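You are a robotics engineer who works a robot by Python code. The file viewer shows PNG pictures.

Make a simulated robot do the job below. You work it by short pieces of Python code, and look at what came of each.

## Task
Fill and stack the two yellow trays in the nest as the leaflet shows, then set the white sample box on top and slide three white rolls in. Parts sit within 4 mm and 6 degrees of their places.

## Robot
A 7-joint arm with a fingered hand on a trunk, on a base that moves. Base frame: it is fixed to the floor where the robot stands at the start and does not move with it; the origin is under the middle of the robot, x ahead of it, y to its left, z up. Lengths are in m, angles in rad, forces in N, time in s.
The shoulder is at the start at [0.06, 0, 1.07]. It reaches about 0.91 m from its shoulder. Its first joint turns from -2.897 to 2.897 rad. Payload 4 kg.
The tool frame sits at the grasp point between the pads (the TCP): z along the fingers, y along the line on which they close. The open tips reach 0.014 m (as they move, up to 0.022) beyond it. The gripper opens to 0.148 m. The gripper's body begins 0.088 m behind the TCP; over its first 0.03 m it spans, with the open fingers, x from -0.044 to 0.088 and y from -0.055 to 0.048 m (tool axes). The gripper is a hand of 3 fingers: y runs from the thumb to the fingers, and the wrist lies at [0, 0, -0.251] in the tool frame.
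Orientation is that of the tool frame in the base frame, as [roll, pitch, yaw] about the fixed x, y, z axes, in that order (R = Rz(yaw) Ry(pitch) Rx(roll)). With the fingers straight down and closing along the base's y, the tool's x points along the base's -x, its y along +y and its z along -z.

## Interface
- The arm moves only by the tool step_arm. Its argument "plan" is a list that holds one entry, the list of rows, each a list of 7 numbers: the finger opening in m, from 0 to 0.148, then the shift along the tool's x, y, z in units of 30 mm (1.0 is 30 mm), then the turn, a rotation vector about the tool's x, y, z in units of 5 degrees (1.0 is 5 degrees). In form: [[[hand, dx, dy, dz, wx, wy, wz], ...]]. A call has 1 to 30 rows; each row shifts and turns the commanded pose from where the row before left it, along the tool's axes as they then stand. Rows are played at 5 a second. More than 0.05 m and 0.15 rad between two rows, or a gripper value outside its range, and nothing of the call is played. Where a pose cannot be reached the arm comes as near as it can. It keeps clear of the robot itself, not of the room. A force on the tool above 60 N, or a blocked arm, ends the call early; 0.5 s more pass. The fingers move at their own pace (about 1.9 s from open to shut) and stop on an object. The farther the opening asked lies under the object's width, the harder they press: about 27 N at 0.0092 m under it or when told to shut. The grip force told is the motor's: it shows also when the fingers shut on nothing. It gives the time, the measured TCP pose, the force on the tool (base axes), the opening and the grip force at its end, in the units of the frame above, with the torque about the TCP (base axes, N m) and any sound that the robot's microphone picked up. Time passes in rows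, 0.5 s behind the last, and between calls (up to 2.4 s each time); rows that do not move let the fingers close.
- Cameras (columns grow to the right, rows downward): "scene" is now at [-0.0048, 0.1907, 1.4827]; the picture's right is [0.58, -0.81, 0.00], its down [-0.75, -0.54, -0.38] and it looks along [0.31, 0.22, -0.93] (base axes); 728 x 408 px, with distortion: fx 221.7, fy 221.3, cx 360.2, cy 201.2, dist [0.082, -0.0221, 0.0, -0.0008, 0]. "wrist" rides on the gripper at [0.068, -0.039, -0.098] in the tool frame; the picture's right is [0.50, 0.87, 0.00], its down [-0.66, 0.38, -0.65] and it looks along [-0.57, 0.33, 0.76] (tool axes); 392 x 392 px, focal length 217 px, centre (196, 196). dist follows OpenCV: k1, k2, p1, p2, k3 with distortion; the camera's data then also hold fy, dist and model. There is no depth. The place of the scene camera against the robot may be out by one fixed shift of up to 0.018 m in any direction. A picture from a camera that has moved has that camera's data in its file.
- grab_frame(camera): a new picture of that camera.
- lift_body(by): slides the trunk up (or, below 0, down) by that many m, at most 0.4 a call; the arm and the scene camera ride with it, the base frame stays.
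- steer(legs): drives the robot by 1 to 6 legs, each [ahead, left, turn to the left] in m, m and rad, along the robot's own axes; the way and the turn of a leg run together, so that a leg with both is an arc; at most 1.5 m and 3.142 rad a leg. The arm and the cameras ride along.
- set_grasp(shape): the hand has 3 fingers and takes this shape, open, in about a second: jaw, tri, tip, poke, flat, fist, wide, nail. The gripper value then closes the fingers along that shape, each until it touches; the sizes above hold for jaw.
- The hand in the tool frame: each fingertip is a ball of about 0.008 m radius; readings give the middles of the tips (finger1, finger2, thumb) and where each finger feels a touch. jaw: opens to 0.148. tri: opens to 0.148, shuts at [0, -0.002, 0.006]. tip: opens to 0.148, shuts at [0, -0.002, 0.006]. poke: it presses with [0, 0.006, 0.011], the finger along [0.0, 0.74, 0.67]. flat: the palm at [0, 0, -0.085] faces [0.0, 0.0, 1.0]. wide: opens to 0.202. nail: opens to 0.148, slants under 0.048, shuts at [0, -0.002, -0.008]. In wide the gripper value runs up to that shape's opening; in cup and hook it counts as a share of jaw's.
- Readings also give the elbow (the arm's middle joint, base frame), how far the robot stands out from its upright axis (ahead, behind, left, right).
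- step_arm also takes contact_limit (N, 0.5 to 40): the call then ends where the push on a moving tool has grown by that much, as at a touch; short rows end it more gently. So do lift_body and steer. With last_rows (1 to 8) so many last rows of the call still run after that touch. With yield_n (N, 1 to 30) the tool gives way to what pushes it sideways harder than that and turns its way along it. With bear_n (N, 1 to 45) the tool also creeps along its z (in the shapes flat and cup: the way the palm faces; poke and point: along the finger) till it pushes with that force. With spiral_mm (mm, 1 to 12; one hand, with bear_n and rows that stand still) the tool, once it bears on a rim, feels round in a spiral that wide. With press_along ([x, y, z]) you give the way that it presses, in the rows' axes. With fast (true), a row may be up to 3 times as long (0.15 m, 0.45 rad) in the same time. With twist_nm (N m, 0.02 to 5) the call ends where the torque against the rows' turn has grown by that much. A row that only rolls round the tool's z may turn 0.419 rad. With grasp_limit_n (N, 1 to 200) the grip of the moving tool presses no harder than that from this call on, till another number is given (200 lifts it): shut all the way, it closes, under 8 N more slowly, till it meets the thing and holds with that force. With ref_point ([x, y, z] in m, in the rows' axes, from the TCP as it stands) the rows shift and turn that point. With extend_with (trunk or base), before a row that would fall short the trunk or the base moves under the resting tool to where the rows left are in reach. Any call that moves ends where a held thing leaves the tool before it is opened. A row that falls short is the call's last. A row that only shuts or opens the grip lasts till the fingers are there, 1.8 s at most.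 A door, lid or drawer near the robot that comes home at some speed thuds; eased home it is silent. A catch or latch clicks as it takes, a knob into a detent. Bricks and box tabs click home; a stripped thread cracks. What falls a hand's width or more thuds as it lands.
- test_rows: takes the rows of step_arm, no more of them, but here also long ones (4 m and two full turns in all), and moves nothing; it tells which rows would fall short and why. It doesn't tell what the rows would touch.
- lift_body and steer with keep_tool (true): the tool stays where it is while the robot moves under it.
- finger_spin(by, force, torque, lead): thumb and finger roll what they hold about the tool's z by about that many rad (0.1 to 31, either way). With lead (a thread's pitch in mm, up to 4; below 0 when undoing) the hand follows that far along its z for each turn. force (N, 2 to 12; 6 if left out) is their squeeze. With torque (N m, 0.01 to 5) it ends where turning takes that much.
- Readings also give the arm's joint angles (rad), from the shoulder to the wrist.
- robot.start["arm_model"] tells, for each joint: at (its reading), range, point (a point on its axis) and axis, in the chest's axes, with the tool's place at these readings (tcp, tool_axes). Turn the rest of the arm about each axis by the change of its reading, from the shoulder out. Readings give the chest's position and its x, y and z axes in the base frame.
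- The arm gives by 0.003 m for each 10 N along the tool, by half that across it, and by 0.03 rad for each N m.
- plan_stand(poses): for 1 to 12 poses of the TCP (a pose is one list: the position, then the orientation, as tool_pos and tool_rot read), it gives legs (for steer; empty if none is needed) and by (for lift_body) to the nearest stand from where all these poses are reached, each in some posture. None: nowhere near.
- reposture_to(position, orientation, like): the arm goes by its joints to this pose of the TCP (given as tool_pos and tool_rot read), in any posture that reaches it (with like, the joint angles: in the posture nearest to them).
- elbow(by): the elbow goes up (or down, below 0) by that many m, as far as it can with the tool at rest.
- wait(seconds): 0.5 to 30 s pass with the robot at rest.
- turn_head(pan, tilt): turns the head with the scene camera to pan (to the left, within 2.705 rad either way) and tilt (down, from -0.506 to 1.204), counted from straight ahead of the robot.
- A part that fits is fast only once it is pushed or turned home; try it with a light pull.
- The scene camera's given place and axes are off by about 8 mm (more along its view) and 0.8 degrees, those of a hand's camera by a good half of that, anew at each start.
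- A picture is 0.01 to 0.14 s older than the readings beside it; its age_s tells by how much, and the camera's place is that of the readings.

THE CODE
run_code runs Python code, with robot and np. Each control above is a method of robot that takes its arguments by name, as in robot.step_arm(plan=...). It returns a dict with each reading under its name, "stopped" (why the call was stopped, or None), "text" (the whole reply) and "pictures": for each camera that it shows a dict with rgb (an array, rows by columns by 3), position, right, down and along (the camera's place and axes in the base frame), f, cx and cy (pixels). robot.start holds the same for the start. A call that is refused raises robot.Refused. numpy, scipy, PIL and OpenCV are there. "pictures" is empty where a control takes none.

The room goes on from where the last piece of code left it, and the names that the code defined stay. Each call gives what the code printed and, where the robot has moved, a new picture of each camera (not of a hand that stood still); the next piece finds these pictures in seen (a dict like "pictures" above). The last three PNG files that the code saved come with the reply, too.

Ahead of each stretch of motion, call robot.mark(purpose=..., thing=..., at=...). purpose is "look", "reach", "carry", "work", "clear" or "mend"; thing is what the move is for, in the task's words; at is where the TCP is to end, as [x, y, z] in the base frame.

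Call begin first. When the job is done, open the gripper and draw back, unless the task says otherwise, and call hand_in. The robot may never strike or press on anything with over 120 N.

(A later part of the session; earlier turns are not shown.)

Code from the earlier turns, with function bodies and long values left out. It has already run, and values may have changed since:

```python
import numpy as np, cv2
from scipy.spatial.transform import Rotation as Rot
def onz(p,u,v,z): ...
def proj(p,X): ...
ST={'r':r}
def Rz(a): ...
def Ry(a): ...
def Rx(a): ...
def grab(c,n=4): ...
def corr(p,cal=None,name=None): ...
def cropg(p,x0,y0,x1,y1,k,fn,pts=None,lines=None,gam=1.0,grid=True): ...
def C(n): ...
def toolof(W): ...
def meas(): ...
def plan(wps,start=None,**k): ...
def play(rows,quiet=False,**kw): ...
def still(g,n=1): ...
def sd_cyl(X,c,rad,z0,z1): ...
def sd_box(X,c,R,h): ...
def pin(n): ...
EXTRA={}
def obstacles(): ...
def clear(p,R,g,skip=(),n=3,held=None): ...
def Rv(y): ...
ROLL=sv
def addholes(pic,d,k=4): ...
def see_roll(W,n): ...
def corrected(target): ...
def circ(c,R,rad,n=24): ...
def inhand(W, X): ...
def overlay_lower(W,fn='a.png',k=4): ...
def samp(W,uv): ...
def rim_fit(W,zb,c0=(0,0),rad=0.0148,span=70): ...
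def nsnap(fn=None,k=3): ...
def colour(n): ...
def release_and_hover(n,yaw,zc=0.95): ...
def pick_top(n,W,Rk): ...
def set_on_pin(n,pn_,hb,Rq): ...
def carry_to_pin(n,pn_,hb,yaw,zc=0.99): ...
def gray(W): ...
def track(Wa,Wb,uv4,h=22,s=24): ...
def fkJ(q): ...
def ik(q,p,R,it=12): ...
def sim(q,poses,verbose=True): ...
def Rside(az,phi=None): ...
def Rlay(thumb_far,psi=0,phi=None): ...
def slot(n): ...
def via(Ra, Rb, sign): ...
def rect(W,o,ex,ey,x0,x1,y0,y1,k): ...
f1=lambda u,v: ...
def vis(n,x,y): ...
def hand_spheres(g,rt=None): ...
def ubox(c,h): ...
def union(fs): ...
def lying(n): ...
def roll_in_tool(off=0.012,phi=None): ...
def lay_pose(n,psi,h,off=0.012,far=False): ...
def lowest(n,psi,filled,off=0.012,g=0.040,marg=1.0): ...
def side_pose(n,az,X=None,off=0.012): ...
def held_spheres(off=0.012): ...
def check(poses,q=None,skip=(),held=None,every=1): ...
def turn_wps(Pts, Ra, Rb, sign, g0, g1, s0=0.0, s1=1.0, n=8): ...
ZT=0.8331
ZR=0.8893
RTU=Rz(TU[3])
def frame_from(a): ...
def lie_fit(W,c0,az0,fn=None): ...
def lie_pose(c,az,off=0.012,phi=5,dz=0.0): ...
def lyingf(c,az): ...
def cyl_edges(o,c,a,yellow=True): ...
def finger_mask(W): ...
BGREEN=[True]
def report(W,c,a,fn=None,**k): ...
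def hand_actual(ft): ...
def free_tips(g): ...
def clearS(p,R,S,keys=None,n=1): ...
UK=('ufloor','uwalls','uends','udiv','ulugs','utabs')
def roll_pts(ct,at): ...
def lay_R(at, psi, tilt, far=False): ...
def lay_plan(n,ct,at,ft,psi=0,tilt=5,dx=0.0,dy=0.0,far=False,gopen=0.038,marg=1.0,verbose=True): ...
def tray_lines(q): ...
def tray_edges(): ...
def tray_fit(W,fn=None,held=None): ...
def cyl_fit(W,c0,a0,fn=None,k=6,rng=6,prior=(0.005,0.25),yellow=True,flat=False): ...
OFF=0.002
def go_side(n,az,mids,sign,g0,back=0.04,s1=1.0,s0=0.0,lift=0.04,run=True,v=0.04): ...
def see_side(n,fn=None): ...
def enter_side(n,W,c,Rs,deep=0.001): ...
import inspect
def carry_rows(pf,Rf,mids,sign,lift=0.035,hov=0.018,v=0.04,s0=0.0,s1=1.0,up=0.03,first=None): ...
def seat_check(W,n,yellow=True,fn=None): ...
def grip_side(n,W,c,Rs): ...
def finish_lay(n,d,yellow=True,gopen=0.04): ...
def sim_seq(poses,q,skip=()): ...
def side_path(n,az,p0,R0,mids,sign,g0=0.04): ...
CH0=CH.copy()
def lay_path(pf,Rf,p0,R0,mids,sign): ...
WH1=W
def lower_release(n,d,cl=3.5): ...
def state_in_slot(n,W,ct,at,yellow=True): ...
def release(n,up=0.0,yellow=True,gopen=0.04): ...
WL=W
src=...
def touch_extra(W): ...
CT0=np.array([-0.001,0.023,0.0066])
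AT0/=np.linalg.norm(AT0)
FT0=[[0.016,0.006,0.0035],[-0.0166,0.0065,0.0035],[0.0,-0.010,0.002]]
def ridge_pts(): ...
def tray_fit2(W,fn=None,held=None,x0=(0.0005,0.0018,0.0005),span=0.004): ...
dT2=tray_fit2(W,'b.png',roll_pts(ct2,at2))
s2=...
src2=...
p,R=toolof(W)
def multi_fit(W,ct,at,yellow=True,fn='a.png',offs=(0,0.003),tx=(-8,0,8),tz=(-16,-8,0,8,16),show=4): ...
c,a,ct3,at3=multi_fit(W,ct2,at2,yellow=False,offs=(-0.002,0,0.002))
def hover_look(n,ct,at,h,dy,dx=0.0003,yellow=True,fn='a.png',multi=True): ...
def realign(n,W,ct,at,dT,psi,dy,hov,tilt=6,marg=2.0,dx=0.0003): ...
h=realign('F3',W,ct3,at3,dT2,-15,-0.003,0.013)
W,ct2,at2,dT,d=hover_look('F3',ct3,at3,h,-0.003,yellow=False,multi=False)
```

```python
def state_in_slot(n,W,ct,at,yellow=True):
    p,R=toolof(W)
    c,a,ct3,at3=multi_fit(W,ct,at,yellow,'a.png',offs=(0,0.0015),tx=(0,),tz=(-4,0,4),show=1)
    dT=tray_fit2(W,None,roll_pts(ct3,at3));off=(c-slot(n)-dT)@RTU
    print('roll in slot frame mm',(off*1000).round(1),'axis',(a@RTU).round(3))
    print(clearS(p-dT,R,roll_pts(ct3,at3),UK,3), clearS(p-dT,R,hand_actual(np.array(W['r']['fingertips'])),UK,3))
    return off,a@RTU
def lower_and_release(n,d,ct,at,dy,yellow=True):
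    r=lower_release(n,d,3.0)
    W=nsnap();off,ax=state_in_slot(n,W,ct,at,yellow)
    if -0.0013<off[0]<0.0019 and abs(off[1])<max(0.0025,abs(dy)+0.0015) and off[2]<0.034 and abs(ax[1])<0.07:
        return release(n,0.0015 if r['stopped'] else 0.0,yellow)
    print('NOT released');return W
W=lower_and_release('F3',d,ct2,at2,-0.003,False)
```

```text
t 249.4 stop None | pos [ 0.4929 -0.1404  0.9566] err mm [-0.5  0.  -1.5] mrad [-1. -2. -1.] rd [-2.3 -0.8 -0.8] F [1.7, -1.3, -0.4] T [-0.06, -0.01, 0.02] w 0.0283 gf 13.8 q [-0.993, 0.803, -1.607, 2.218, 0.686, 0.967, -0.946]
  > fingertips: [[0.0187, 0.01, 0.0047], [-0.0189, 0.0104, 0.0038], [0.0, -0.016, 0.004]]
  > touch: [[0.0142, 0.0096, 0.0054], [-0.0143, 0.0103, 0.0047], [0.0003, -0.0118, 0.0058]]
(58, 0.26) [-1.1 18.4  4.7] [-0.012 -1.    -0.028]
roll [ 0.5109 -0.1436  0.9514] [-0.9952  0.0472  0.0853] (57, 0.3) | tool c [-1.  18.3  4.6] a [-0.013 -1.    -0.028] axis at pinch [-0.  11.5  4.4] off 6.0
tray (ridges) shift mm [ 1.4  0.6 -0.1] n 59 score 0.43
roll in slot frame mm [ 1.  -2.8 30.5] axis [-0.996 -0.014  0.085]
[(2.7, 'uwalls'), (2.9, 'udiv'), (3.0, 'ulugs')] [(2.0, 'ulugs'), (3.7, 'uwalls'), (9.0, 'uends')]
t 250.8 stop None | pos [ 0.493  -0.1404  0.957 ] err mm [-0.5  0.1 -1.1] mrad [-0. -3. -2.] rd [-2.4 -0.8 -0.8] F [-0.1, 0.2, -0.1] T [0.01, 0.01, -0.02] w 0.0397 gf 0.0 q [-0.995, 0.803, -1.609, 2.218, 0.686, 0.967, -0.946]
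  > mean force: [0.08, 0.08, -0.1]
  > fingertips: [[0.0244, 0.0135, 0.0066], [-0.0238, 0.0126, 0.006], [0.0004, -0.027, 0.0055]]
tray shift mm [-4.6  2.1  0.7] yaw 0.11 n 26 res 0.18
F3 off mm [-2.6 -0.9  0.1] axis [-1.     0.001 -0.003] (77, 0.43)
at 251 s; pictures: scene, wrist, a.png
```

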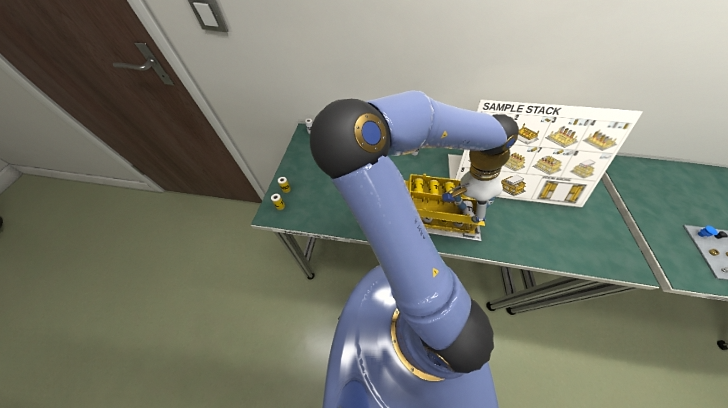

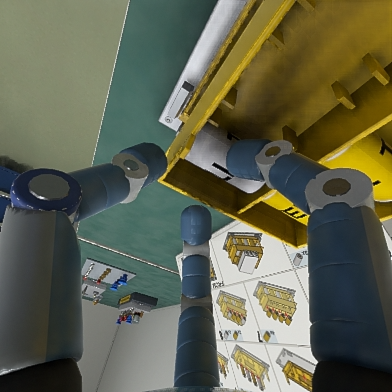

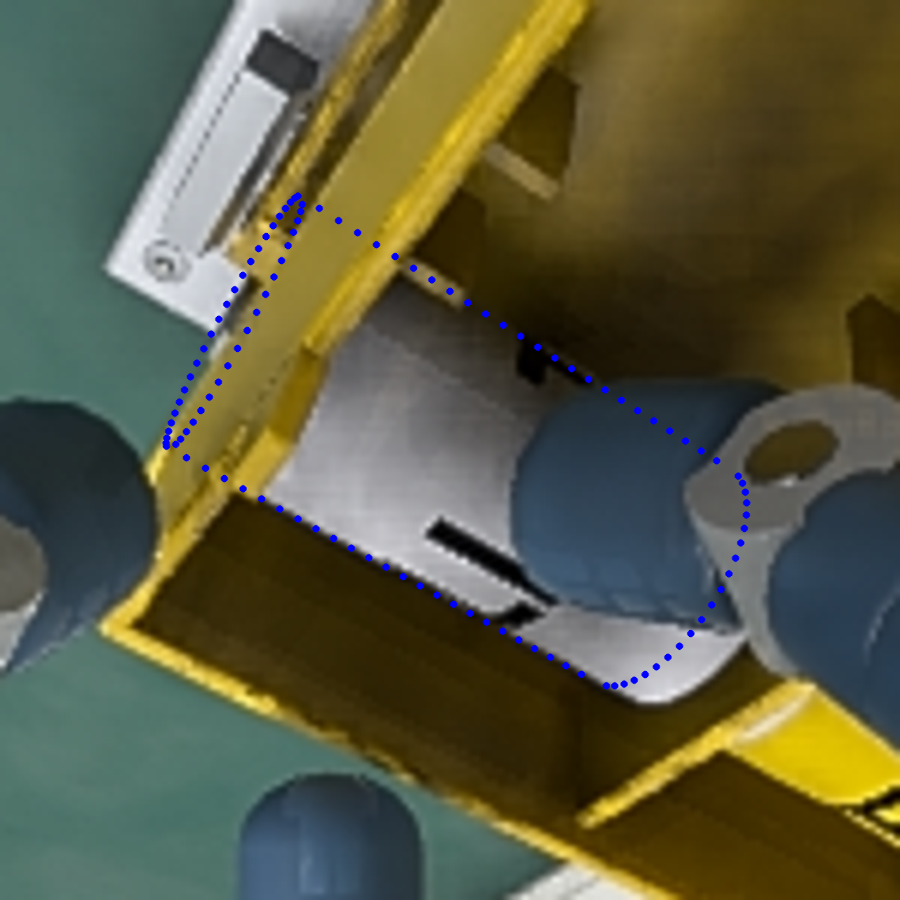

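```python
def seat_check(W,n,yellow=True,fn=None):
    BGREEN[0]=False;dT=tray_fit2(W,None)
    c,a,qq=cyl_fit(W,slot(n)+dT,-RTU[:,0],fn,rng=3,prior=(0.003,0.1),yellow=yellow,flat=True)
    print(n,'off mm',((c-slot(n)-dT)@RTU*1000).round(1),'axis',(a@RTU).round(3),qq)
seat_check(W,'F3',False,'a.png')
# leaflet's right edge, foot and prop from the close pictures
q=corr(WH1)
for nm,uv,z in (('corner',(197,178),0.836),('foot back',(175,122),0.835),('foot',(160,155),0.835)): print(nm,onz(q,*uv,z))
q=corr(WL)
for nm,uv,z in (('corner',(270,95),0.838),('foot back',(218,47),0.835)): print(nm,onz(q,*uv,z))
EXTRA['lfoot']=lambda X:sd_box(X,np.array([0.73,-0.351,ZT+0.003]),Rz(-3.9),np.array([0.1,0.207,0.003]))
q0=np.array(ST['r']['joint angles']);p0,R0=ST['cmd']
pF0,RF0,hF0=lay_plan('F0',CT0,AT0,FT0,15,tilt=7,dx=0.0003,dy=0.003,marg=2.0)
for base in ((0.10,-0.28),(0.09,-0.33),(0.08,-0.40)):
    CH=np.array([base[0],base[1],CH0[2]]);sh=CH-CH0;sh[2]=0
    for az in (5,15,25):
        st=p0+sh+[0,0,0.05]
        poses,pg,Rs=side_path('h',az,st,R0,[(0.56,-0.64,1.0),(0.68,-0.665,0.95)],1)
        q,info=sim_seq(poses,q0,skip=('h','table'));print(base,az,q.round(2),info)
        q,info=sim_seq(lay_path(pF0,RF0,pg,Rs,[(0.68,-0.67,0.94),(0.53,-0.6,1.0),(0.49,-0.3,1.02)],-1),q,skip=('h','table'));print('     F0',q.round(2),info)
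CH=CH0.copy()
```

```text
tray (ridges) shift mm [1.9 1.1 0.2] n 88 score 0.58
F3 off mm [ 1.4 -1.   0. ] axis [-1.    -0.016 -0.001] (111, 0.5)
corner [ 0.6131 -0.5599  0.836 ]
foot back [ 0.8045 -0.5695  0.835 ]
foot [ 0.8063 -0.4999  0.835 ]
corner [ 0.6103 -0.5576  0.838 ]
foot back [ 0.8022 -0.5672  0.835 ]
F0 psi 15 tilt 7 drop 31.0 (2.1, 'ulugs') roll gaps [(1.6, 'uwalls'), (2.1, 'ulugs'), (4.2, 'udiv')]
(0.1, -0.28) 5 [ 0.57  1.24 -0.29  1.29  2.29  1.16  0.65] {'err': np.float64(0.0), 'marg': 0.41, 'j': 4, 'arm': (0.023, 'table'), 'hand': (21.3, 'lfoot'), 'wd': np.float64(0.39), 'q6': 0.89}
     F0 [-0.33  0.22  0.34  2.04  0.09  0.66  0.68] {'err': np.float64(0.0), 'marg': 0.03, 'j': 4, 'arm': (0.044, 'table'), 'hand': (17.3, 'ulugs'), 'wd': np.float64(0.27), 'q6': 0.51}
(0.1, -0.28) 15 [ 0.63  1.33 -0.31  1.07  2.09  1.25  0.81] {'err': np.float64(0.0), 'marg': 0.43, 'j': 4, 'arm': (0.028, 'table'), 'hand': (29.8, 'lfoot'), 'wd': np.float64(0.39), 'q6': 0.95}
     F0 [-0.38  0.22  0.28  2.04  0.12  0.66  0.66] {'err': np.float64(0.0), 'marg': 0.06, 'j': 4, 'arm': (0.049, 'table'), 'hand': (17.3, 'ulugs'), 'wd': np.float64(0.29), 'q6': 0.56}
(0.1, -0.28) 25 [ 0.7   1.48 -0.33  0.72  1.93  1.34  1.  ] {'err': np.float64(0.0), 'marg': 0.43, 'j': 4, 'arm': (0.048, 'table'), 'hand': (35.7, 'lfoot'), 'wd': np.float64(0.4), 'q6': 1.02}
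     F0 [-0.41  0.22  0.25  2.04  0.13  0.66  0.65] {'err': np.float64(0.0), 'marg': 0.09, 'j': 4, 'arm': (0.066, 'table'), 'hand': (17.3, 'ulugs'), 'wd': np.float64(0.29), 'q6': 0.6}
(0.09, -0.33) 5 [ 0.46  1.19 -0.3   1.43  2.39  1.17  0.58] {'err': np.float64(0.0), 'marg': 0.42, 'j': 4, 'arm': (0.023, 'table'), 'hand': (21.3, 'lfoot'), 'wd': np.float64(0.39), 'q6': 0.88}
     F0 [-0.35  0.34  0.43  1.89 -0.05  0.69  0.88] {'err': np.float64(0.0), 'marg': 0.01, 'j': 4, 'arm': (0.044, 'table'), 'hand': (17.3, 'ulugs'), 'wd': np.float64(0.27), 'q6': 0.42}
(0.09, -0.33) 15 [ 0.53  1.26 -0.31  1.24  2.18  1.25  0.71] {'err': np.float64(0.0), 'marg': 0.43, 'j': 4, 'arm': (0.028, 'table'), 'hand': (29.8, 'lfoot'), 'wd': np.float64(0.39), 'q6': 0.96}
     F0 [-0.44  0.32  0.33  1.89  0.01  0.69  0.83] {'err': np.float64(0.0), 'marg': 0.04, 'j': 4, 'arm': (0.049, 'table'), 'hand': (17.3, 'ulugs'), 'wd': np.float64(0.28), 'q6': 0.48}
(0.09, -0.33) 25 [ 0.59  1.37 -0.33  0.98  2.    1.33  0.86] {'err': np.float64(0.0), 'marg': 0.44, 'j': 4, 'arm': (0.048, 'table'), 'hand': (35.7, 'lfoot'), 'wd': np.float64(0.4), 'q6': 1.02}
     F0 [-0.5   0.32  0.26  1.89  0.05  0.69  0.79] {'err': np.float64(0.0), 'marg': 0.07, 'j': 4, 'arm': (0.066, 'table'), 'hand': (17.3, 'ulugs'), 'wd': np.float64(0.29), 'q6': 0.53}
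(0.08, -0.4) 5 [ 0.3   1.14 -0.33  1.58  2.55  1.19  0.5 ] {'err': np.float64(0.0), 'marg': 0.31, 'j': 5, 'arm': (0.023, 'table'), 'hand': (21.3, 'lfoot'), 'wd': np.float64(0.39), 'q6': 0.86}
     F0 [-0.34  0.53  0.63  1.67 -0.32  0.79  1.16] {'err': np.float64(0.019), 'marg': 0.0, 'j': 4, 'arm': (0.044, 'table'), 'hand': (17.3, 'ulugs'), 'wd': np.float64(0.27), 'q6': 0.29}
(0.08, -0.4) 15 [ 0.38  1.19 -0.33  1.43  2.31  1.25  0.6 ] {'err': np.float64(0.0), 'marg': 0.43, 'j': 4, 'arm': (0.028, 'table'), 'hand': (29.8, 'lfoot'), 'wd': np.float64(0.4), 'q6': 0.96}
     F0 [-0.49  0.49  0.42  1.67 -0.16  0.77  1.04] {'err': np.float64(0.0), 'marg': 0.01, 'j': 4, 'arm': (0.049, 'table'), 'hand': (17.3, 'ulugs'), 'wd': np.float64(0.28), 'q6': 0.37}
(0.08, -0.4) 25 [ 0.45  1.27 -0.34  1.24  2.11  1.33  0.73] {'err': np.float64(0.0), 'marg': 0.44, 'j': 4, 'arm': (0.048, 'table'), 'hand': (35.7, 'lfoot'), 'wd': np.float64(0.4), 'q6': 1.02}
     F0 [-0.61  0.47  0.27  1.67 -0.05  0.76  0.96] {'err': np.float64(0.0), 'marg': 0.05, 'j': 4, 'arm': (0.066, 'table'), 'hand': (17.3, 'ulugs'), 'wd': np.float64(0.29), 'q6': 0.43}
at 251 s; pictures: a.png
```

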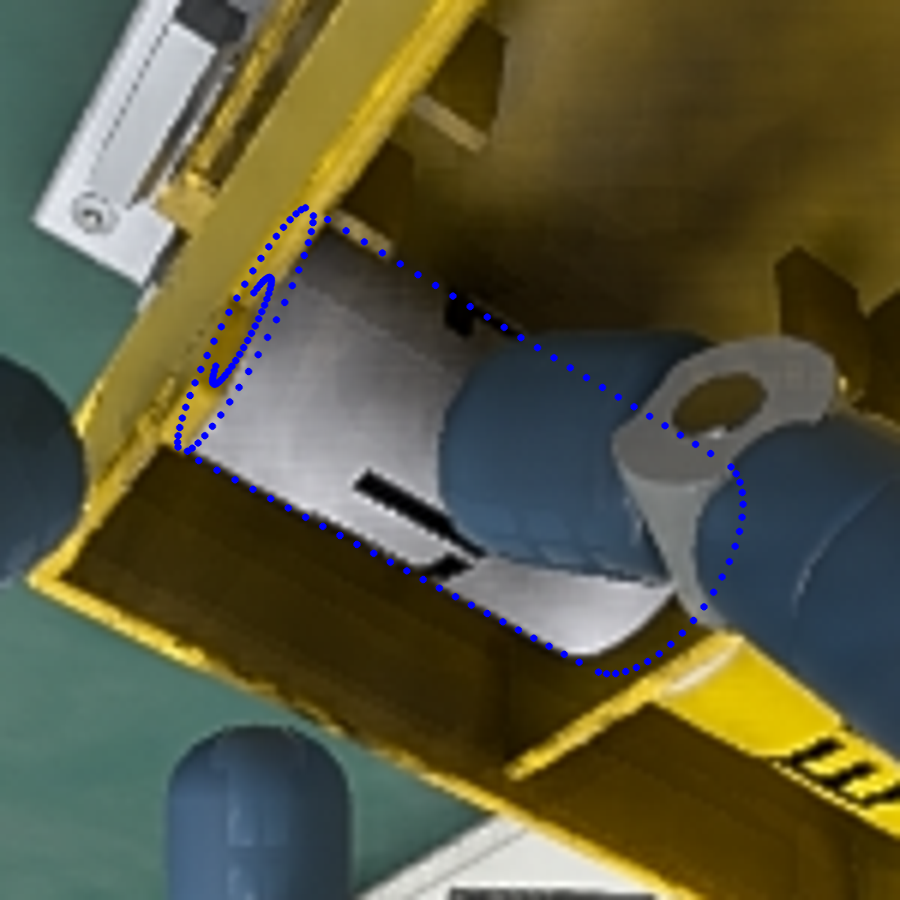

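```python
Rlf=Rz(-3.5)@Ry(29)
EXTRA['leaflet']=lambda X:sd_box(X,np.array([0.626,-0.349,0.838])+Rlf@[0.003,0,0.15],Rlf,np.array([0.003,0.213,0.152]))
EXTRA['lfoot']=lambda X:sd_box(X,np.array([0.722,-0.355,ZT+0.003]),Rz(-3.5),np.array([0.1,0.213,0.003]))
def after_base(r):
    global CH
    ST['r']=r;ST['cmd']=meas();CH=np.array(r['chest position']);print(r['stopped'],'chest',CH,'base',r['robot x, y, heading'],'tool',ST['cmd'][0])
p0,R0=ST['cmd']
robot.mark(purpose='clear',thing='white roll in the upper tray',at=[float(x) for x in p0+[0.02,0,0.06]])
r=play(plan([(p0+[0,0,0.03],R0,0.04),(p0+[0.02,0,0.06],R0,0.046)],v=0.025))
pg,Rs=side_pose('h',18,off=OFF)
robot.mark(purpose='reach',thing='white roll behind the leaflet',at=[float(x) for x in pg])
r=robot.steer(legs=[[-0.02,-0.28,0.0]]);after_base(r)
for az in (18,):
    rows,pg,Rs=go_side('h',az,[(0.57,-0.60,1.03),(0.68,-0.672,0.97)],1,0.046,v=0.045,lift=0.0001)
```

```text
t 252.2 stop None | pos [ 0.5124 -0.141   1.0182] err mm [-1.1 -0.6  0.1] mrad [-0. -2. -2.] rd [ 0.  -2.3 -2.9] F [0.7, 0.2, -0.9] T [0.01, 0.02, -0.01] w 0.046 gf 0.1 q [-1.007, 0.794, -1.717, 2.059, 0.6, 1.15, -0.902]
  > fingertips: [[0.0266, 0.0161, 0.006], [-0.0277, 0.0156, 0.0057], [0.0004, -0.0299, 0.0061]]
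None chest [ 0.1021 -0.2808  1.0712] base [0.1043, -0.2785, 0.006] tool [ 0.4942 -0.4197  1.0182]
hand mm [(165.4, 'table'), (151.3, 'leaflet'), (136.8, 'leaflet'), (124.1, 'leaflet'), (112.9, 'leaflet'), (108.5, 'leaflet'), (97.7, 'leaflet'), (71.1, 'leaflet'), (57.6, 'leaflet'), (65.1, 'leaflet'), (69.1, 'leaflet'), (61.7, 'leaflet'), (43.5, 'h'), (22.8, 'table'), (17.6, 'h'), (8.1, 'h'), (6.3, 'h')] min (6.3, 'h', 32) | arm (0.033, 'table') ik 0.0 q [ 0.68  1.35 -0.26  1.    1.99  1.26  0.84] margin 0.51
27 every row is in reach
at 255 s; pictures: scene, wrist
```

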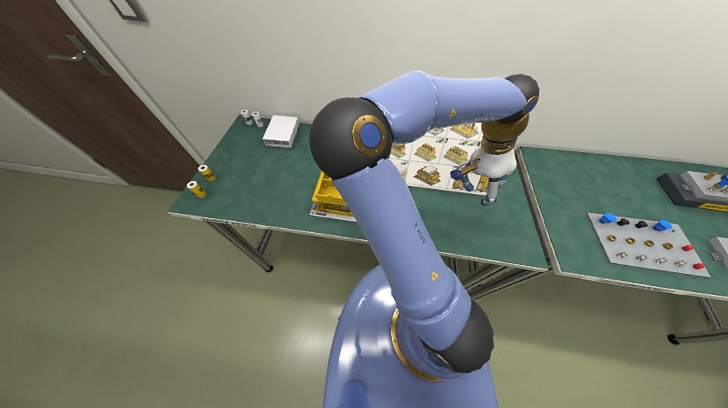

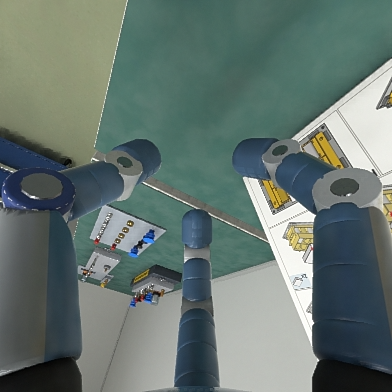

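```python
S=grab('scene');qS=corr(S)
for nm,uv,z in (('panel BL',(588,212),ZT),('panel FL',(607,262),ZT),('panel FR',(708,277),ZT),('knob',(608,217),ZT+0.03),('t2 FL',(556,272),ZT),('t1 FR',(549,269),ZT)): print(nm,onz(qS,*uv,z))
for n in ('y5','y6','w1','w2'): print(n,proj(qS,[*ROLL[n],ZR]))
cropg(S,150,80,400,240,5,'s.png',pts=[proj(qS,[*ROLL[n],ZR])[0] for n in ('y5','y6','w1','w2')],lines=tray_lines(qS)[:5])
EXTRA['panel']=lambda X:sd_box(X,np.array([0.52,-0.96,ZT+0.025]),Rz(-3.6),np.array([0.1,0.15,0.025]))
EXTRA['table2']=lambda X:sd_box(X,np.array([0.62,-1.3,ZT-0.02]),Rz(-3.6),np.array([0.27,0.6,0.02]))
rows,pg,Rs=go_side('h',15,[(0.57,-0.60,1.03),(0.68,-0.668,0.97)],1,0.046,v=0.045,lift=0.0001)
```

```text
panel BL [ 0.5834 -0.8532  0.8331]
panel FL [ 0.4115 -0.8304  0.8331]
panel FR [ 0.3954 -1.0931  0.8331]
knob [ 0.5497 -0.8717  0.8631]
t2 FL [ 0.3643 -0.6766  0.8331]
t1 FR [ 0.3709 -0.6605  0.8331]
y5 [[202.0641 167.7158]]
y6 [[190.856 184.205]]
w1 [[243.2856 111.2721]]
w2 [[254.6983 113.407 ]]
hand mm [(165.4, 'table'), (151.3, 'leaflet'), (136.8, 'leaflet'), (124.3, 'leaflet'), (113.3, 'leaflet'), (109.2, 'leaflet'), (97.3, 'leaflet'), (69.8, 'leaflet'), (55.0, 'leaflet'), (61.4, 'leaflet'), (65.4, 'leaflet'), (55.4, 'leaflet'), (43.4, 'h'), (22.8, 'table'), (17.6, 'h'), (8.1, 'h'), (6.3, 'h')] min (6.3, 'h', 32) | arm (0.023, 'table2') ik 0.0 q [ 0.66  1.32 -0.26  1.08  2.05  1.23  0.79] margin 0.5
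27 every row is in reach
at 255 s; pictures: scene, wrist, s.png
```

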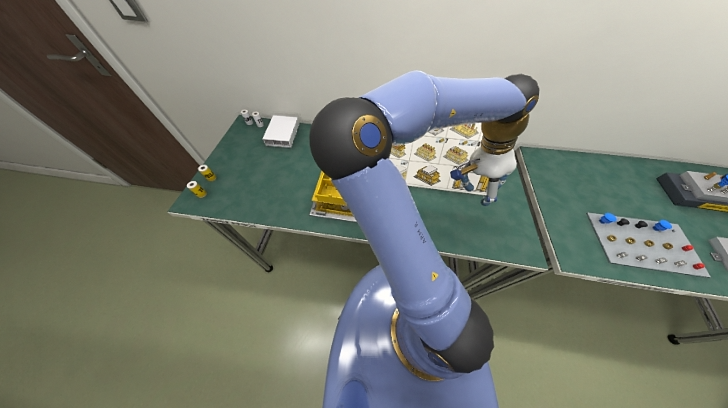

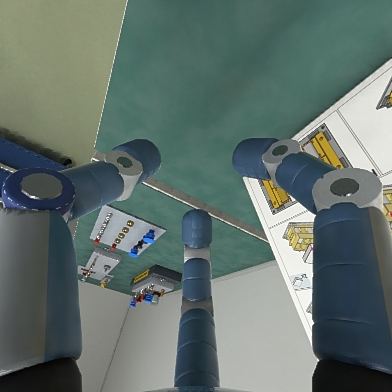

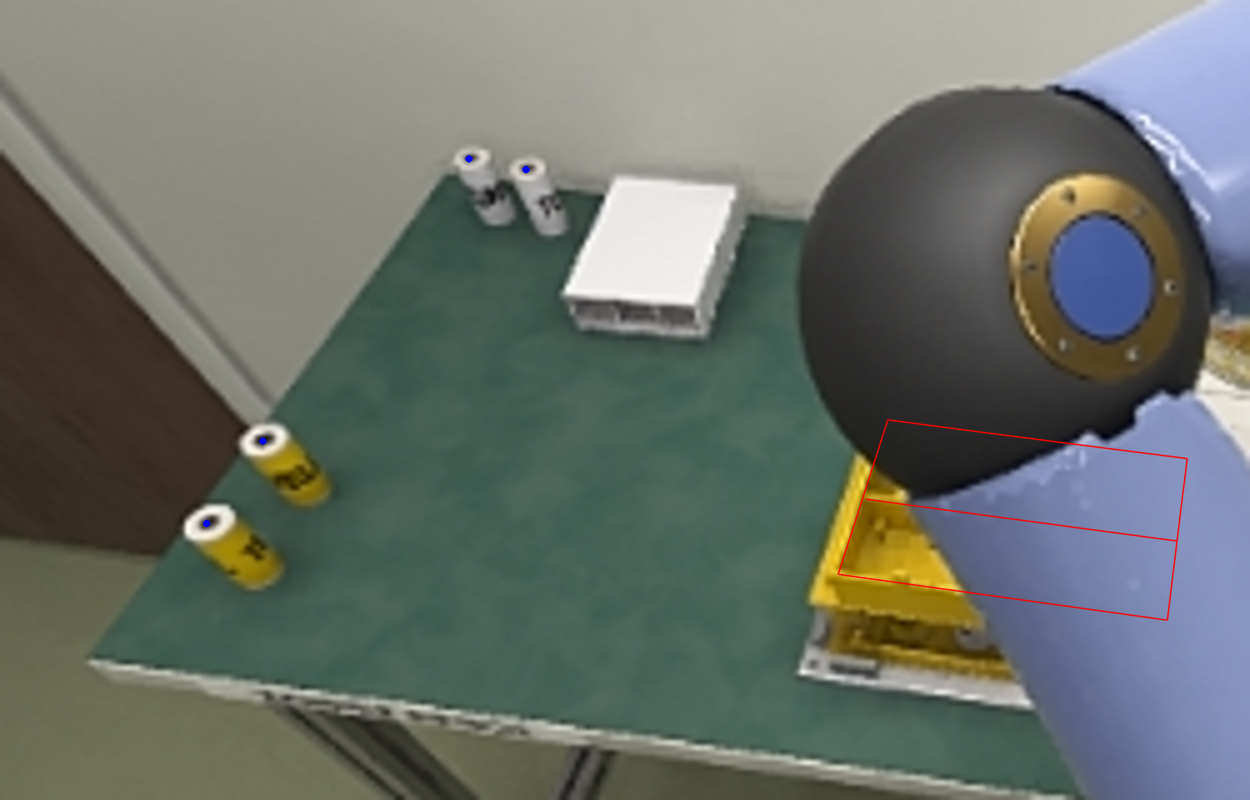

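```python
r=play(rows)
W,c=see_side('h','a.png')
```

```text
t 260.4 stop None | pos [ 0.7748 -0.6397  0.8867] err mm [ 1.5  1.4 -0.4] mrad [ 1. -2.  3.] rd [-0.7 -1.2  0.3] F [0.4, -0.3, -0.4] T [0.01, 0.0, -0.03] w 0.0543 gf 0.1 q [0.609, 1.29, -0.442, 1.199, 2.15, 1.391, 0.796]
  > fingertips: [[0.0304, 0.0191, 0.0061], [-0.0302, 0.0189, 0.0056], [-0.0001, -0.0341, 0.0065]]
h seen - map mm [-3.5 -0.3 -3.1] (137, 0.14)
at 260 s; pictures: scene, wrist, a.png
```

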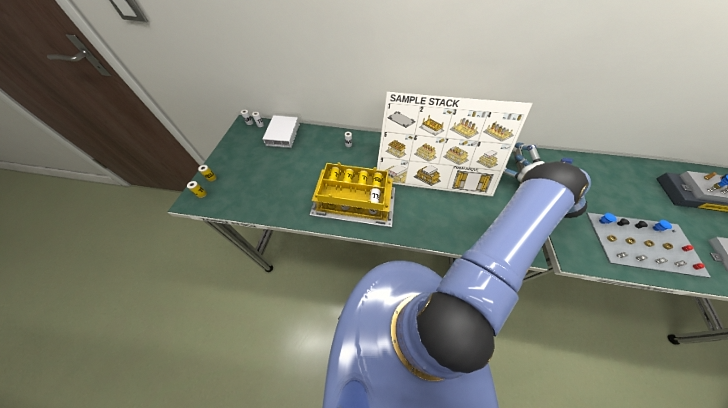

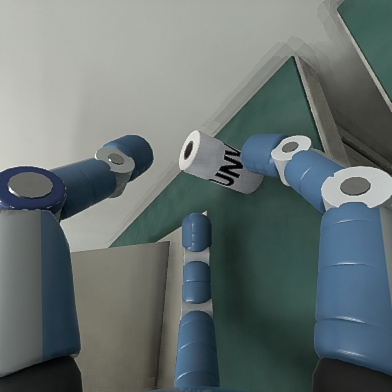

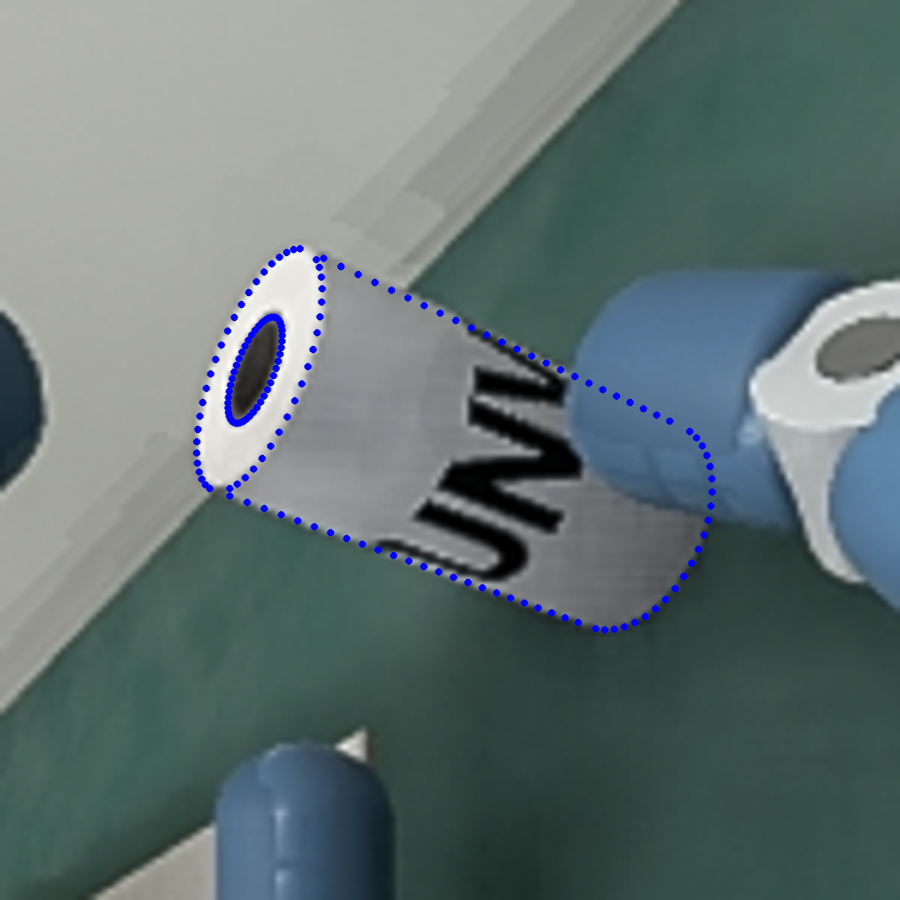

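```python
c,a,qq=cyl_fit(W,c,[0,0,1.],None,prior=(0.003,0.002),yellow=False,rng=3);print(c,qq)
ROLL['h']=c[:2].copy()
def grip_side(n,W,c,Rs):
    W,c,a,e=enter_side(n,W,c,Rs);print('e mm',(e*1000).round(1))
    if abs(e[0])<0.003 and -0.0035<e[2]<0.001:
        r=play(still(0.0,2),grasp_limit_n=14)
        W=nsnap();T=W['r'].get('touch');ex=touch_extra(W) if (n[0]!='y' and T and all(t is not None for t in T)) else None
        c,a,ct,at=report(W,c,a,'a.png',yellow=n[0]=='y',extra=ex)
        return True,W,ct,at
    return False,W,c,e
ok,W,ct,at=grip_side('h',W,c,Rs)
```

```text
[ 0.8105 -0.6299  0.8586] (137, 0.15)
t 261.6 stop None | pos [ 0.8088 -0.631   0.8743] err mm [2.  1.9 0.1] mrad [ 1. -0.  4.] rd [-1.8 -2.5 -0.7] F [-1.1, 0.3, -0.2] T [-0.03, -0.02, 0.01] w 0.0527 gf 0.1 q [0.581, 1.365, -0.436, 1.068, 2.187, 1.321, 0.838]
  > fingertips: [[0.0304, 0.0168, 0.0056], [-0.0302, 0.0189, 0.0056], [0.0006, -0.0348, 0.0067]]
roll [ 0.8117 -0.63    0.8583] [-0.0005 -0.0009  1.    ] (135, 0.28) | tool c [-0.2 15.3  5.5] a [-0.001 -0.988 -0.157] axis at pinch [ 0.8 11.5  5. ] off 3.0
e mm [ 0.8  0.  -0.5]
t 263.3 stop None | pos [ 0.8076 -0.6305  0.8771] err mm [0.7 2.4 3. ] mrad [ 1. -6.  6.] rd [ 0.  -2.6 -2.1] F [0.3, -1.0, 4.3] T [-0.04, -0.01, -0.01] w 0.0273 gf 13.9 q [0.581, 1.361, -0.436, 1.07, 2.189, 1.323, 0.836]
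  > mean force: [-0.1, -0.17, 0.87]
  > fingertips: [[0.0193, 0.0059, 0.0053], [-0.0196, 0.006, 0.004], [0.0002, -0.015, 0.0027]]
  > touch: [[0.0139, 0.0066, 0.0047], [-0.0139, 0.0069, 0.0039], [0.0007, -0.0123, 0.0044]]
roll [ 0.8108 -0.6287  0.8602] [ 0.0024 -0.0104  0.9999] (46, 0.15) | tool c [-0.9 16.2  6.1] a [ 0.011 -0.988 -0.151] axis at pinch [ 0.2 11.5  5.5] off 3.8
at 263 s; pictures: scene, wrist, a.png
```

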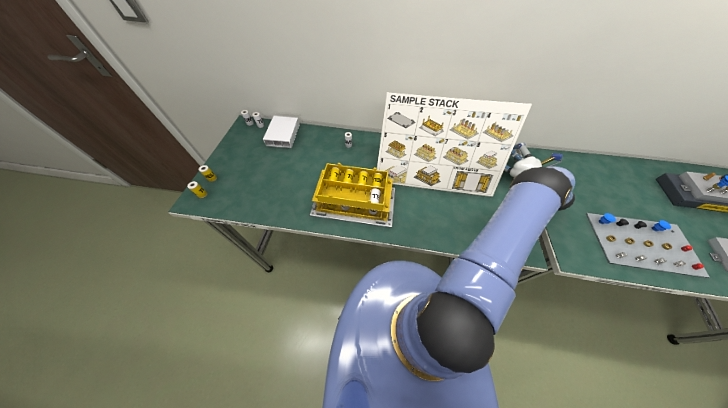

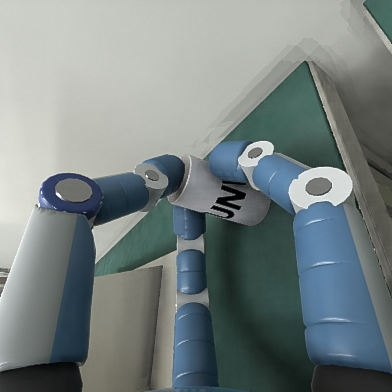

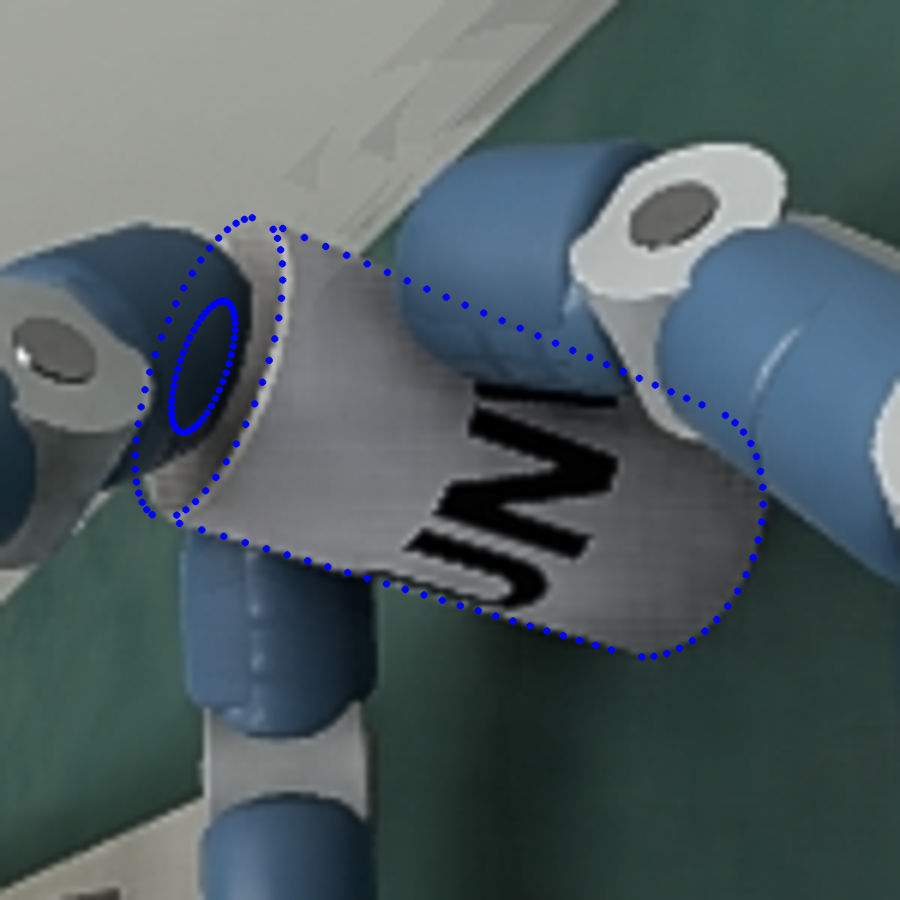

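```python
ROLL.pop('h',None)
CT0=np.array([-0.001,0.022,0.006]);AT0=np.array([0.0,-0.983,-0.185]);AT0/=np.linalg.norm(AT0)
ct,at=CT0.copy(),AT0.copy()
pf,Rf,h=lay_plan('F0',ct,at,FT0,15,tilt=7,dx=0.0003,dy=0.003,marg=2.0)
rows,ph=carry_rows(pf,Rf,[(0.70,-0.668,0.98),(0.59,-0.57,1.04),(0.55,-0.3,1.04)],-1,hov=0.016,v=0.046,s1=0.8,first=ST['cmd'][0]+[-0.008,-0.003,0.035])
```

```text
F0 psi 15 tilt 7 drop 30.5 (2.3, 'ulugs') roll gaps [(1.6, 'uwalls'), (2.1, 'ulugs'), (4.1, 'udiv')]
hand mm [(35.8, 'table'), (66.1, 'leaflet'), (62.4, 'leaflet'), (62.3, 'leaflet'), (89.8, 'leaflet'), (90.5, 'leaflet'), (99.1, 'leaflet'), (107.1, 'leaflet'), (115.6, 'leaflet'), (95.2, 'uends'), (61.6, 'uends'), (56.8, 'LB2'), (39.8, 'ulugs'), (9.3, 'ulugs')] min (9.3, 'ulugs', 26) | arm (0.074, 'panel') ik 0.0 q [-1.01  0.25 -0.43  2.03  0.41  0.71  0.41] margin 0.4
28 every row is in reach
at 263 s; pictures: scene, wrist
```

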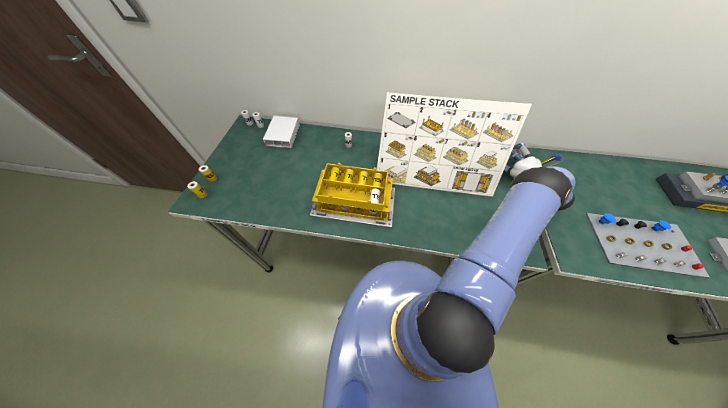

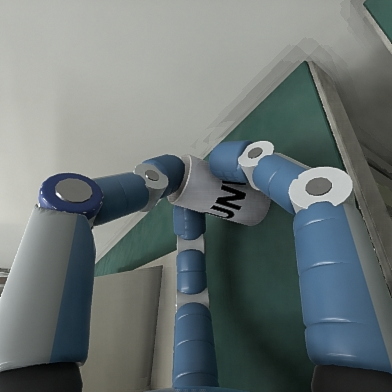

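```python
robot.mark(purpose='carry',thing='white roll to the upper tray, front row',at=[float(x) for x in pf])
r=play(rows)
W,ct2,at2,dT,d=hover_look('F0',ct,at,h,0.003,yellow=False)
```

```text
t 269.4 stop None | pos [0.4951 0.0088 0.9721] err mm [-0.7  1.5 -0.3] mrad [-1.  2. -1.] rd [-1.4 -2.5 -0.6] F [0.5, 0.2, -0.6] T [-0.02, -0.01, 0.01] w 0.0244 gf 14.2 q [-1.354, 0.321, -0.852, 2.035, 0.606, 0.773, 0.243]
  > fingertips: [[0.0156, 0.0061, 0.0039], [-0.0181, 0.0054, 0.0038], [0.0007, -0.0111, 0.0017]]
  > touch: [[0.0129, 0.0064, 0.0039], [-0.016, 0.0065, 0.0054], [0.0027, -0.0049, 0.005]]
(67, 0.2) [-1.5 24.3  9.2] [-0.024 -0.963 -0.269]
(66, 0.19) [-1.7 24.2  9.4] [-0.023 -0.961 -0.275]
roll [0.5197 0.0069 0.9639] [-0.9782  0.0167  0.2068] (64, 0.23) | tool c [-1.7 24.2  9.5] a [-0.021 -0.961 -0.275] axis at pinch [-0.9 11.5  6.1] off 12.3
tray (ridges) shift mm [0.  1.2 0.9] n 108 score 0.48
move mm [ -1.7  -0.3 -11.4] axis in tray [-0.977 -0.044  0.207] tips [[0.0156, 0.0061, 0.0039], [-0.0181, 0.0054, 0.0038], [0.0007, -0.0111, 0.0017]]
at 269 s; pictures: scene, wrist, a.png, b.png
```

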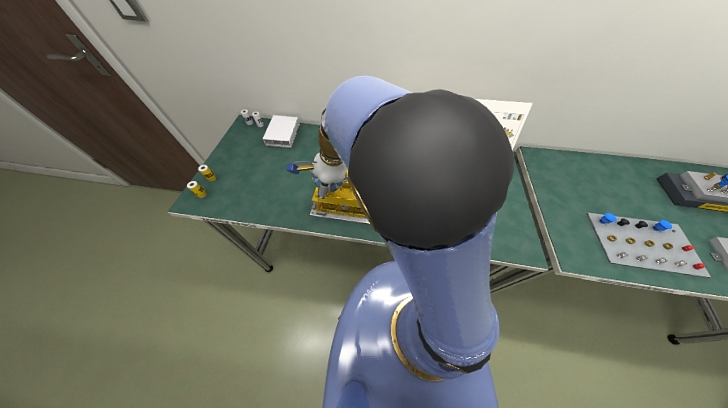

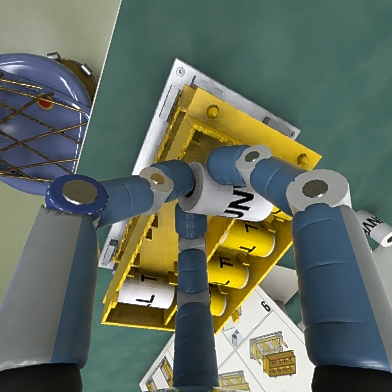

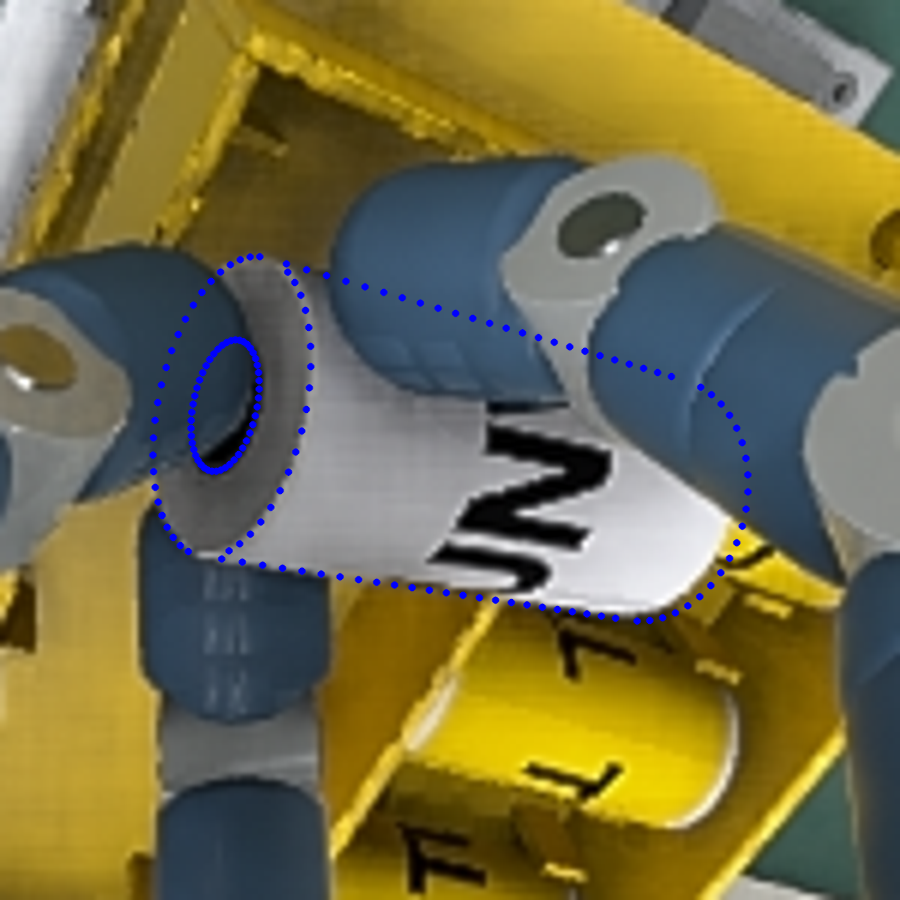

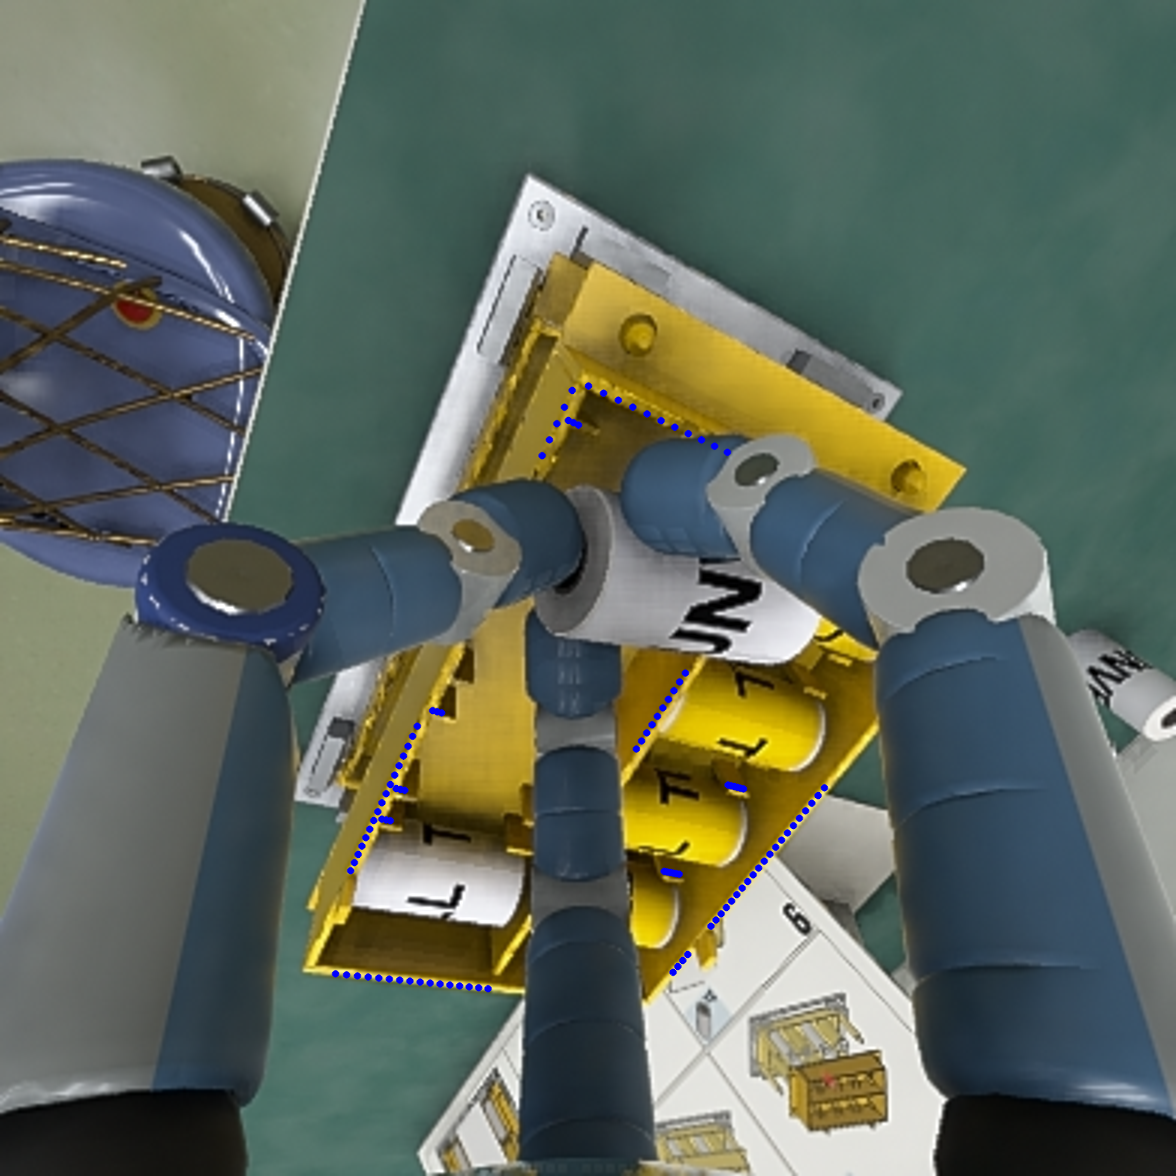

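```python
src3=src2.replace("np.maximum(yl(B)-yl(A),0)+np.maximum(gr(B)-gr(A),0)+0.15*G","0.5*np.maximum(yl(B)-yl(A),0)+0.7*np.maximum(gr(B)-gr(A),0)+0.2*G+0.8*np.maximum(A[...,2]-B[...,2],0)")
exec(src3)
c,a,ct3,at3=multi_fit(W,ct2,at2,yellow=False,offs=(-0.001,0.001),tx=(-6,0,6),tz=(-5,0,5,10))
print(((slot('F0')+dT+RTU@[0.0003,0.003,h]-c)*1000).round(1),(a@RTU).round(3))
```

```text
(68, 0.18) [-1.8 24.3 10. ] [-0.03  -0.959 -0.28 ]
(68, 0.18) [-1.9 24.2 10. ] [-0.028 -0.959 -0.283]
(68, 0.18) [-1.8 24.3 10. ] [-0.029 -0.959 -0.281]
(68, 0.18) [-1.9 24.2 10. ] [-0.028 -0.959 -0.283]
roll [0.5198 0.0069 0.9633] [-0.9772  0.0069  0.2121] (68, 0.21) | tool c [-1.8 24.2 10. ] a [-0.029 -0.959 -0.283] axis at pinch [-1.1 11.5  6.5] off 12.4
[ -1.8  -0.3 -10.8] [-0.976 -0.053  0.212]
at 269 s; pictures: a.png
```

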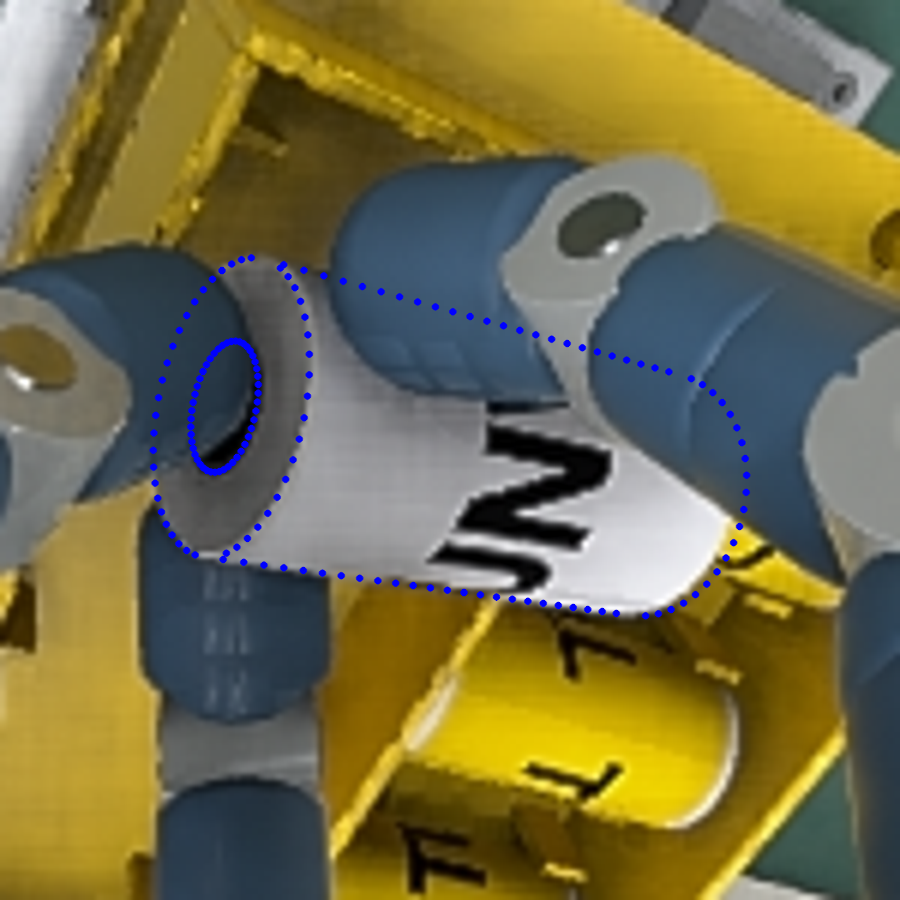

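```python
at3=at3+[0.015,0,-0.02];at3/=np.linalg.norm(at3)
h=realign('F0',W,ct3,at3,dT,15,0.003,0.012)
W,ct2,at2,dT,d=hover_look('F0',ct3,at3,h,0.003,yellow=False,multi=False)
```

```text
F0 psi 15 tilt 6 drop 30.0 (2.3, 'uwalls') roll gaps [(1.8, 'uwalls'), (2.2, 'ulugs'), (3.9, 'udiv')]
shift [ -2.6   0.9 -14.7] turn [-0.5 -7.5 -2.5]
t 270.4 stop None | pos [0.4932 0.0093 0.9688] err mm [ 0.   1.1 -0.9] mrad [ 5. -5.  6.] rd [-2.6 -1.9  1. ] F [-0.2, -0.8, 0.3] T [-0.01, -0.01, 0.02] w 0.0242 gf 13.8 q [-1.501, 0.26, -0.908, 2.14, 0.504, 0.56, 0.375]
  > fingertips: [[0.0171, 0.0045, 0.0049], [-0.0177, 0.0054, 0.0043], [0.0003, -0.0085, 0.0011]]
  > touch: [[0.0128, 0.0044, 0.0044], [-0.0153, 0.0049, 0.0053], [0.0029, -0.0054, 0.0028]]
(52, 0.25) [-2.4 22.8 10.9] [ 0.009 -0.95  -0.312]
roll [0.5175 0.0062 0.9623] [-0.9908  0.0726  0.1141] (52, 0.28) | tool c [-2.4 22.8 10.8] a [ 0.009 -0.95  -0.311] axis at pinch [-1.2 11.5  7.4] off 11.0
tray (ridges) shift mm [ 0.3  1.7 -0.1] n 103 score 0.51
move mm [  0.8   0.9 -11.3] axis in tray [-0.993  0.011  0.114] tips [[0.0171, 0.0045, 0.0049], [-0.0177, 0.0054, 0.0043], [0.0003, -0.0085, 0.0011]]
at 270 s; pictures: scene, wrist, a.png, b.png
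```

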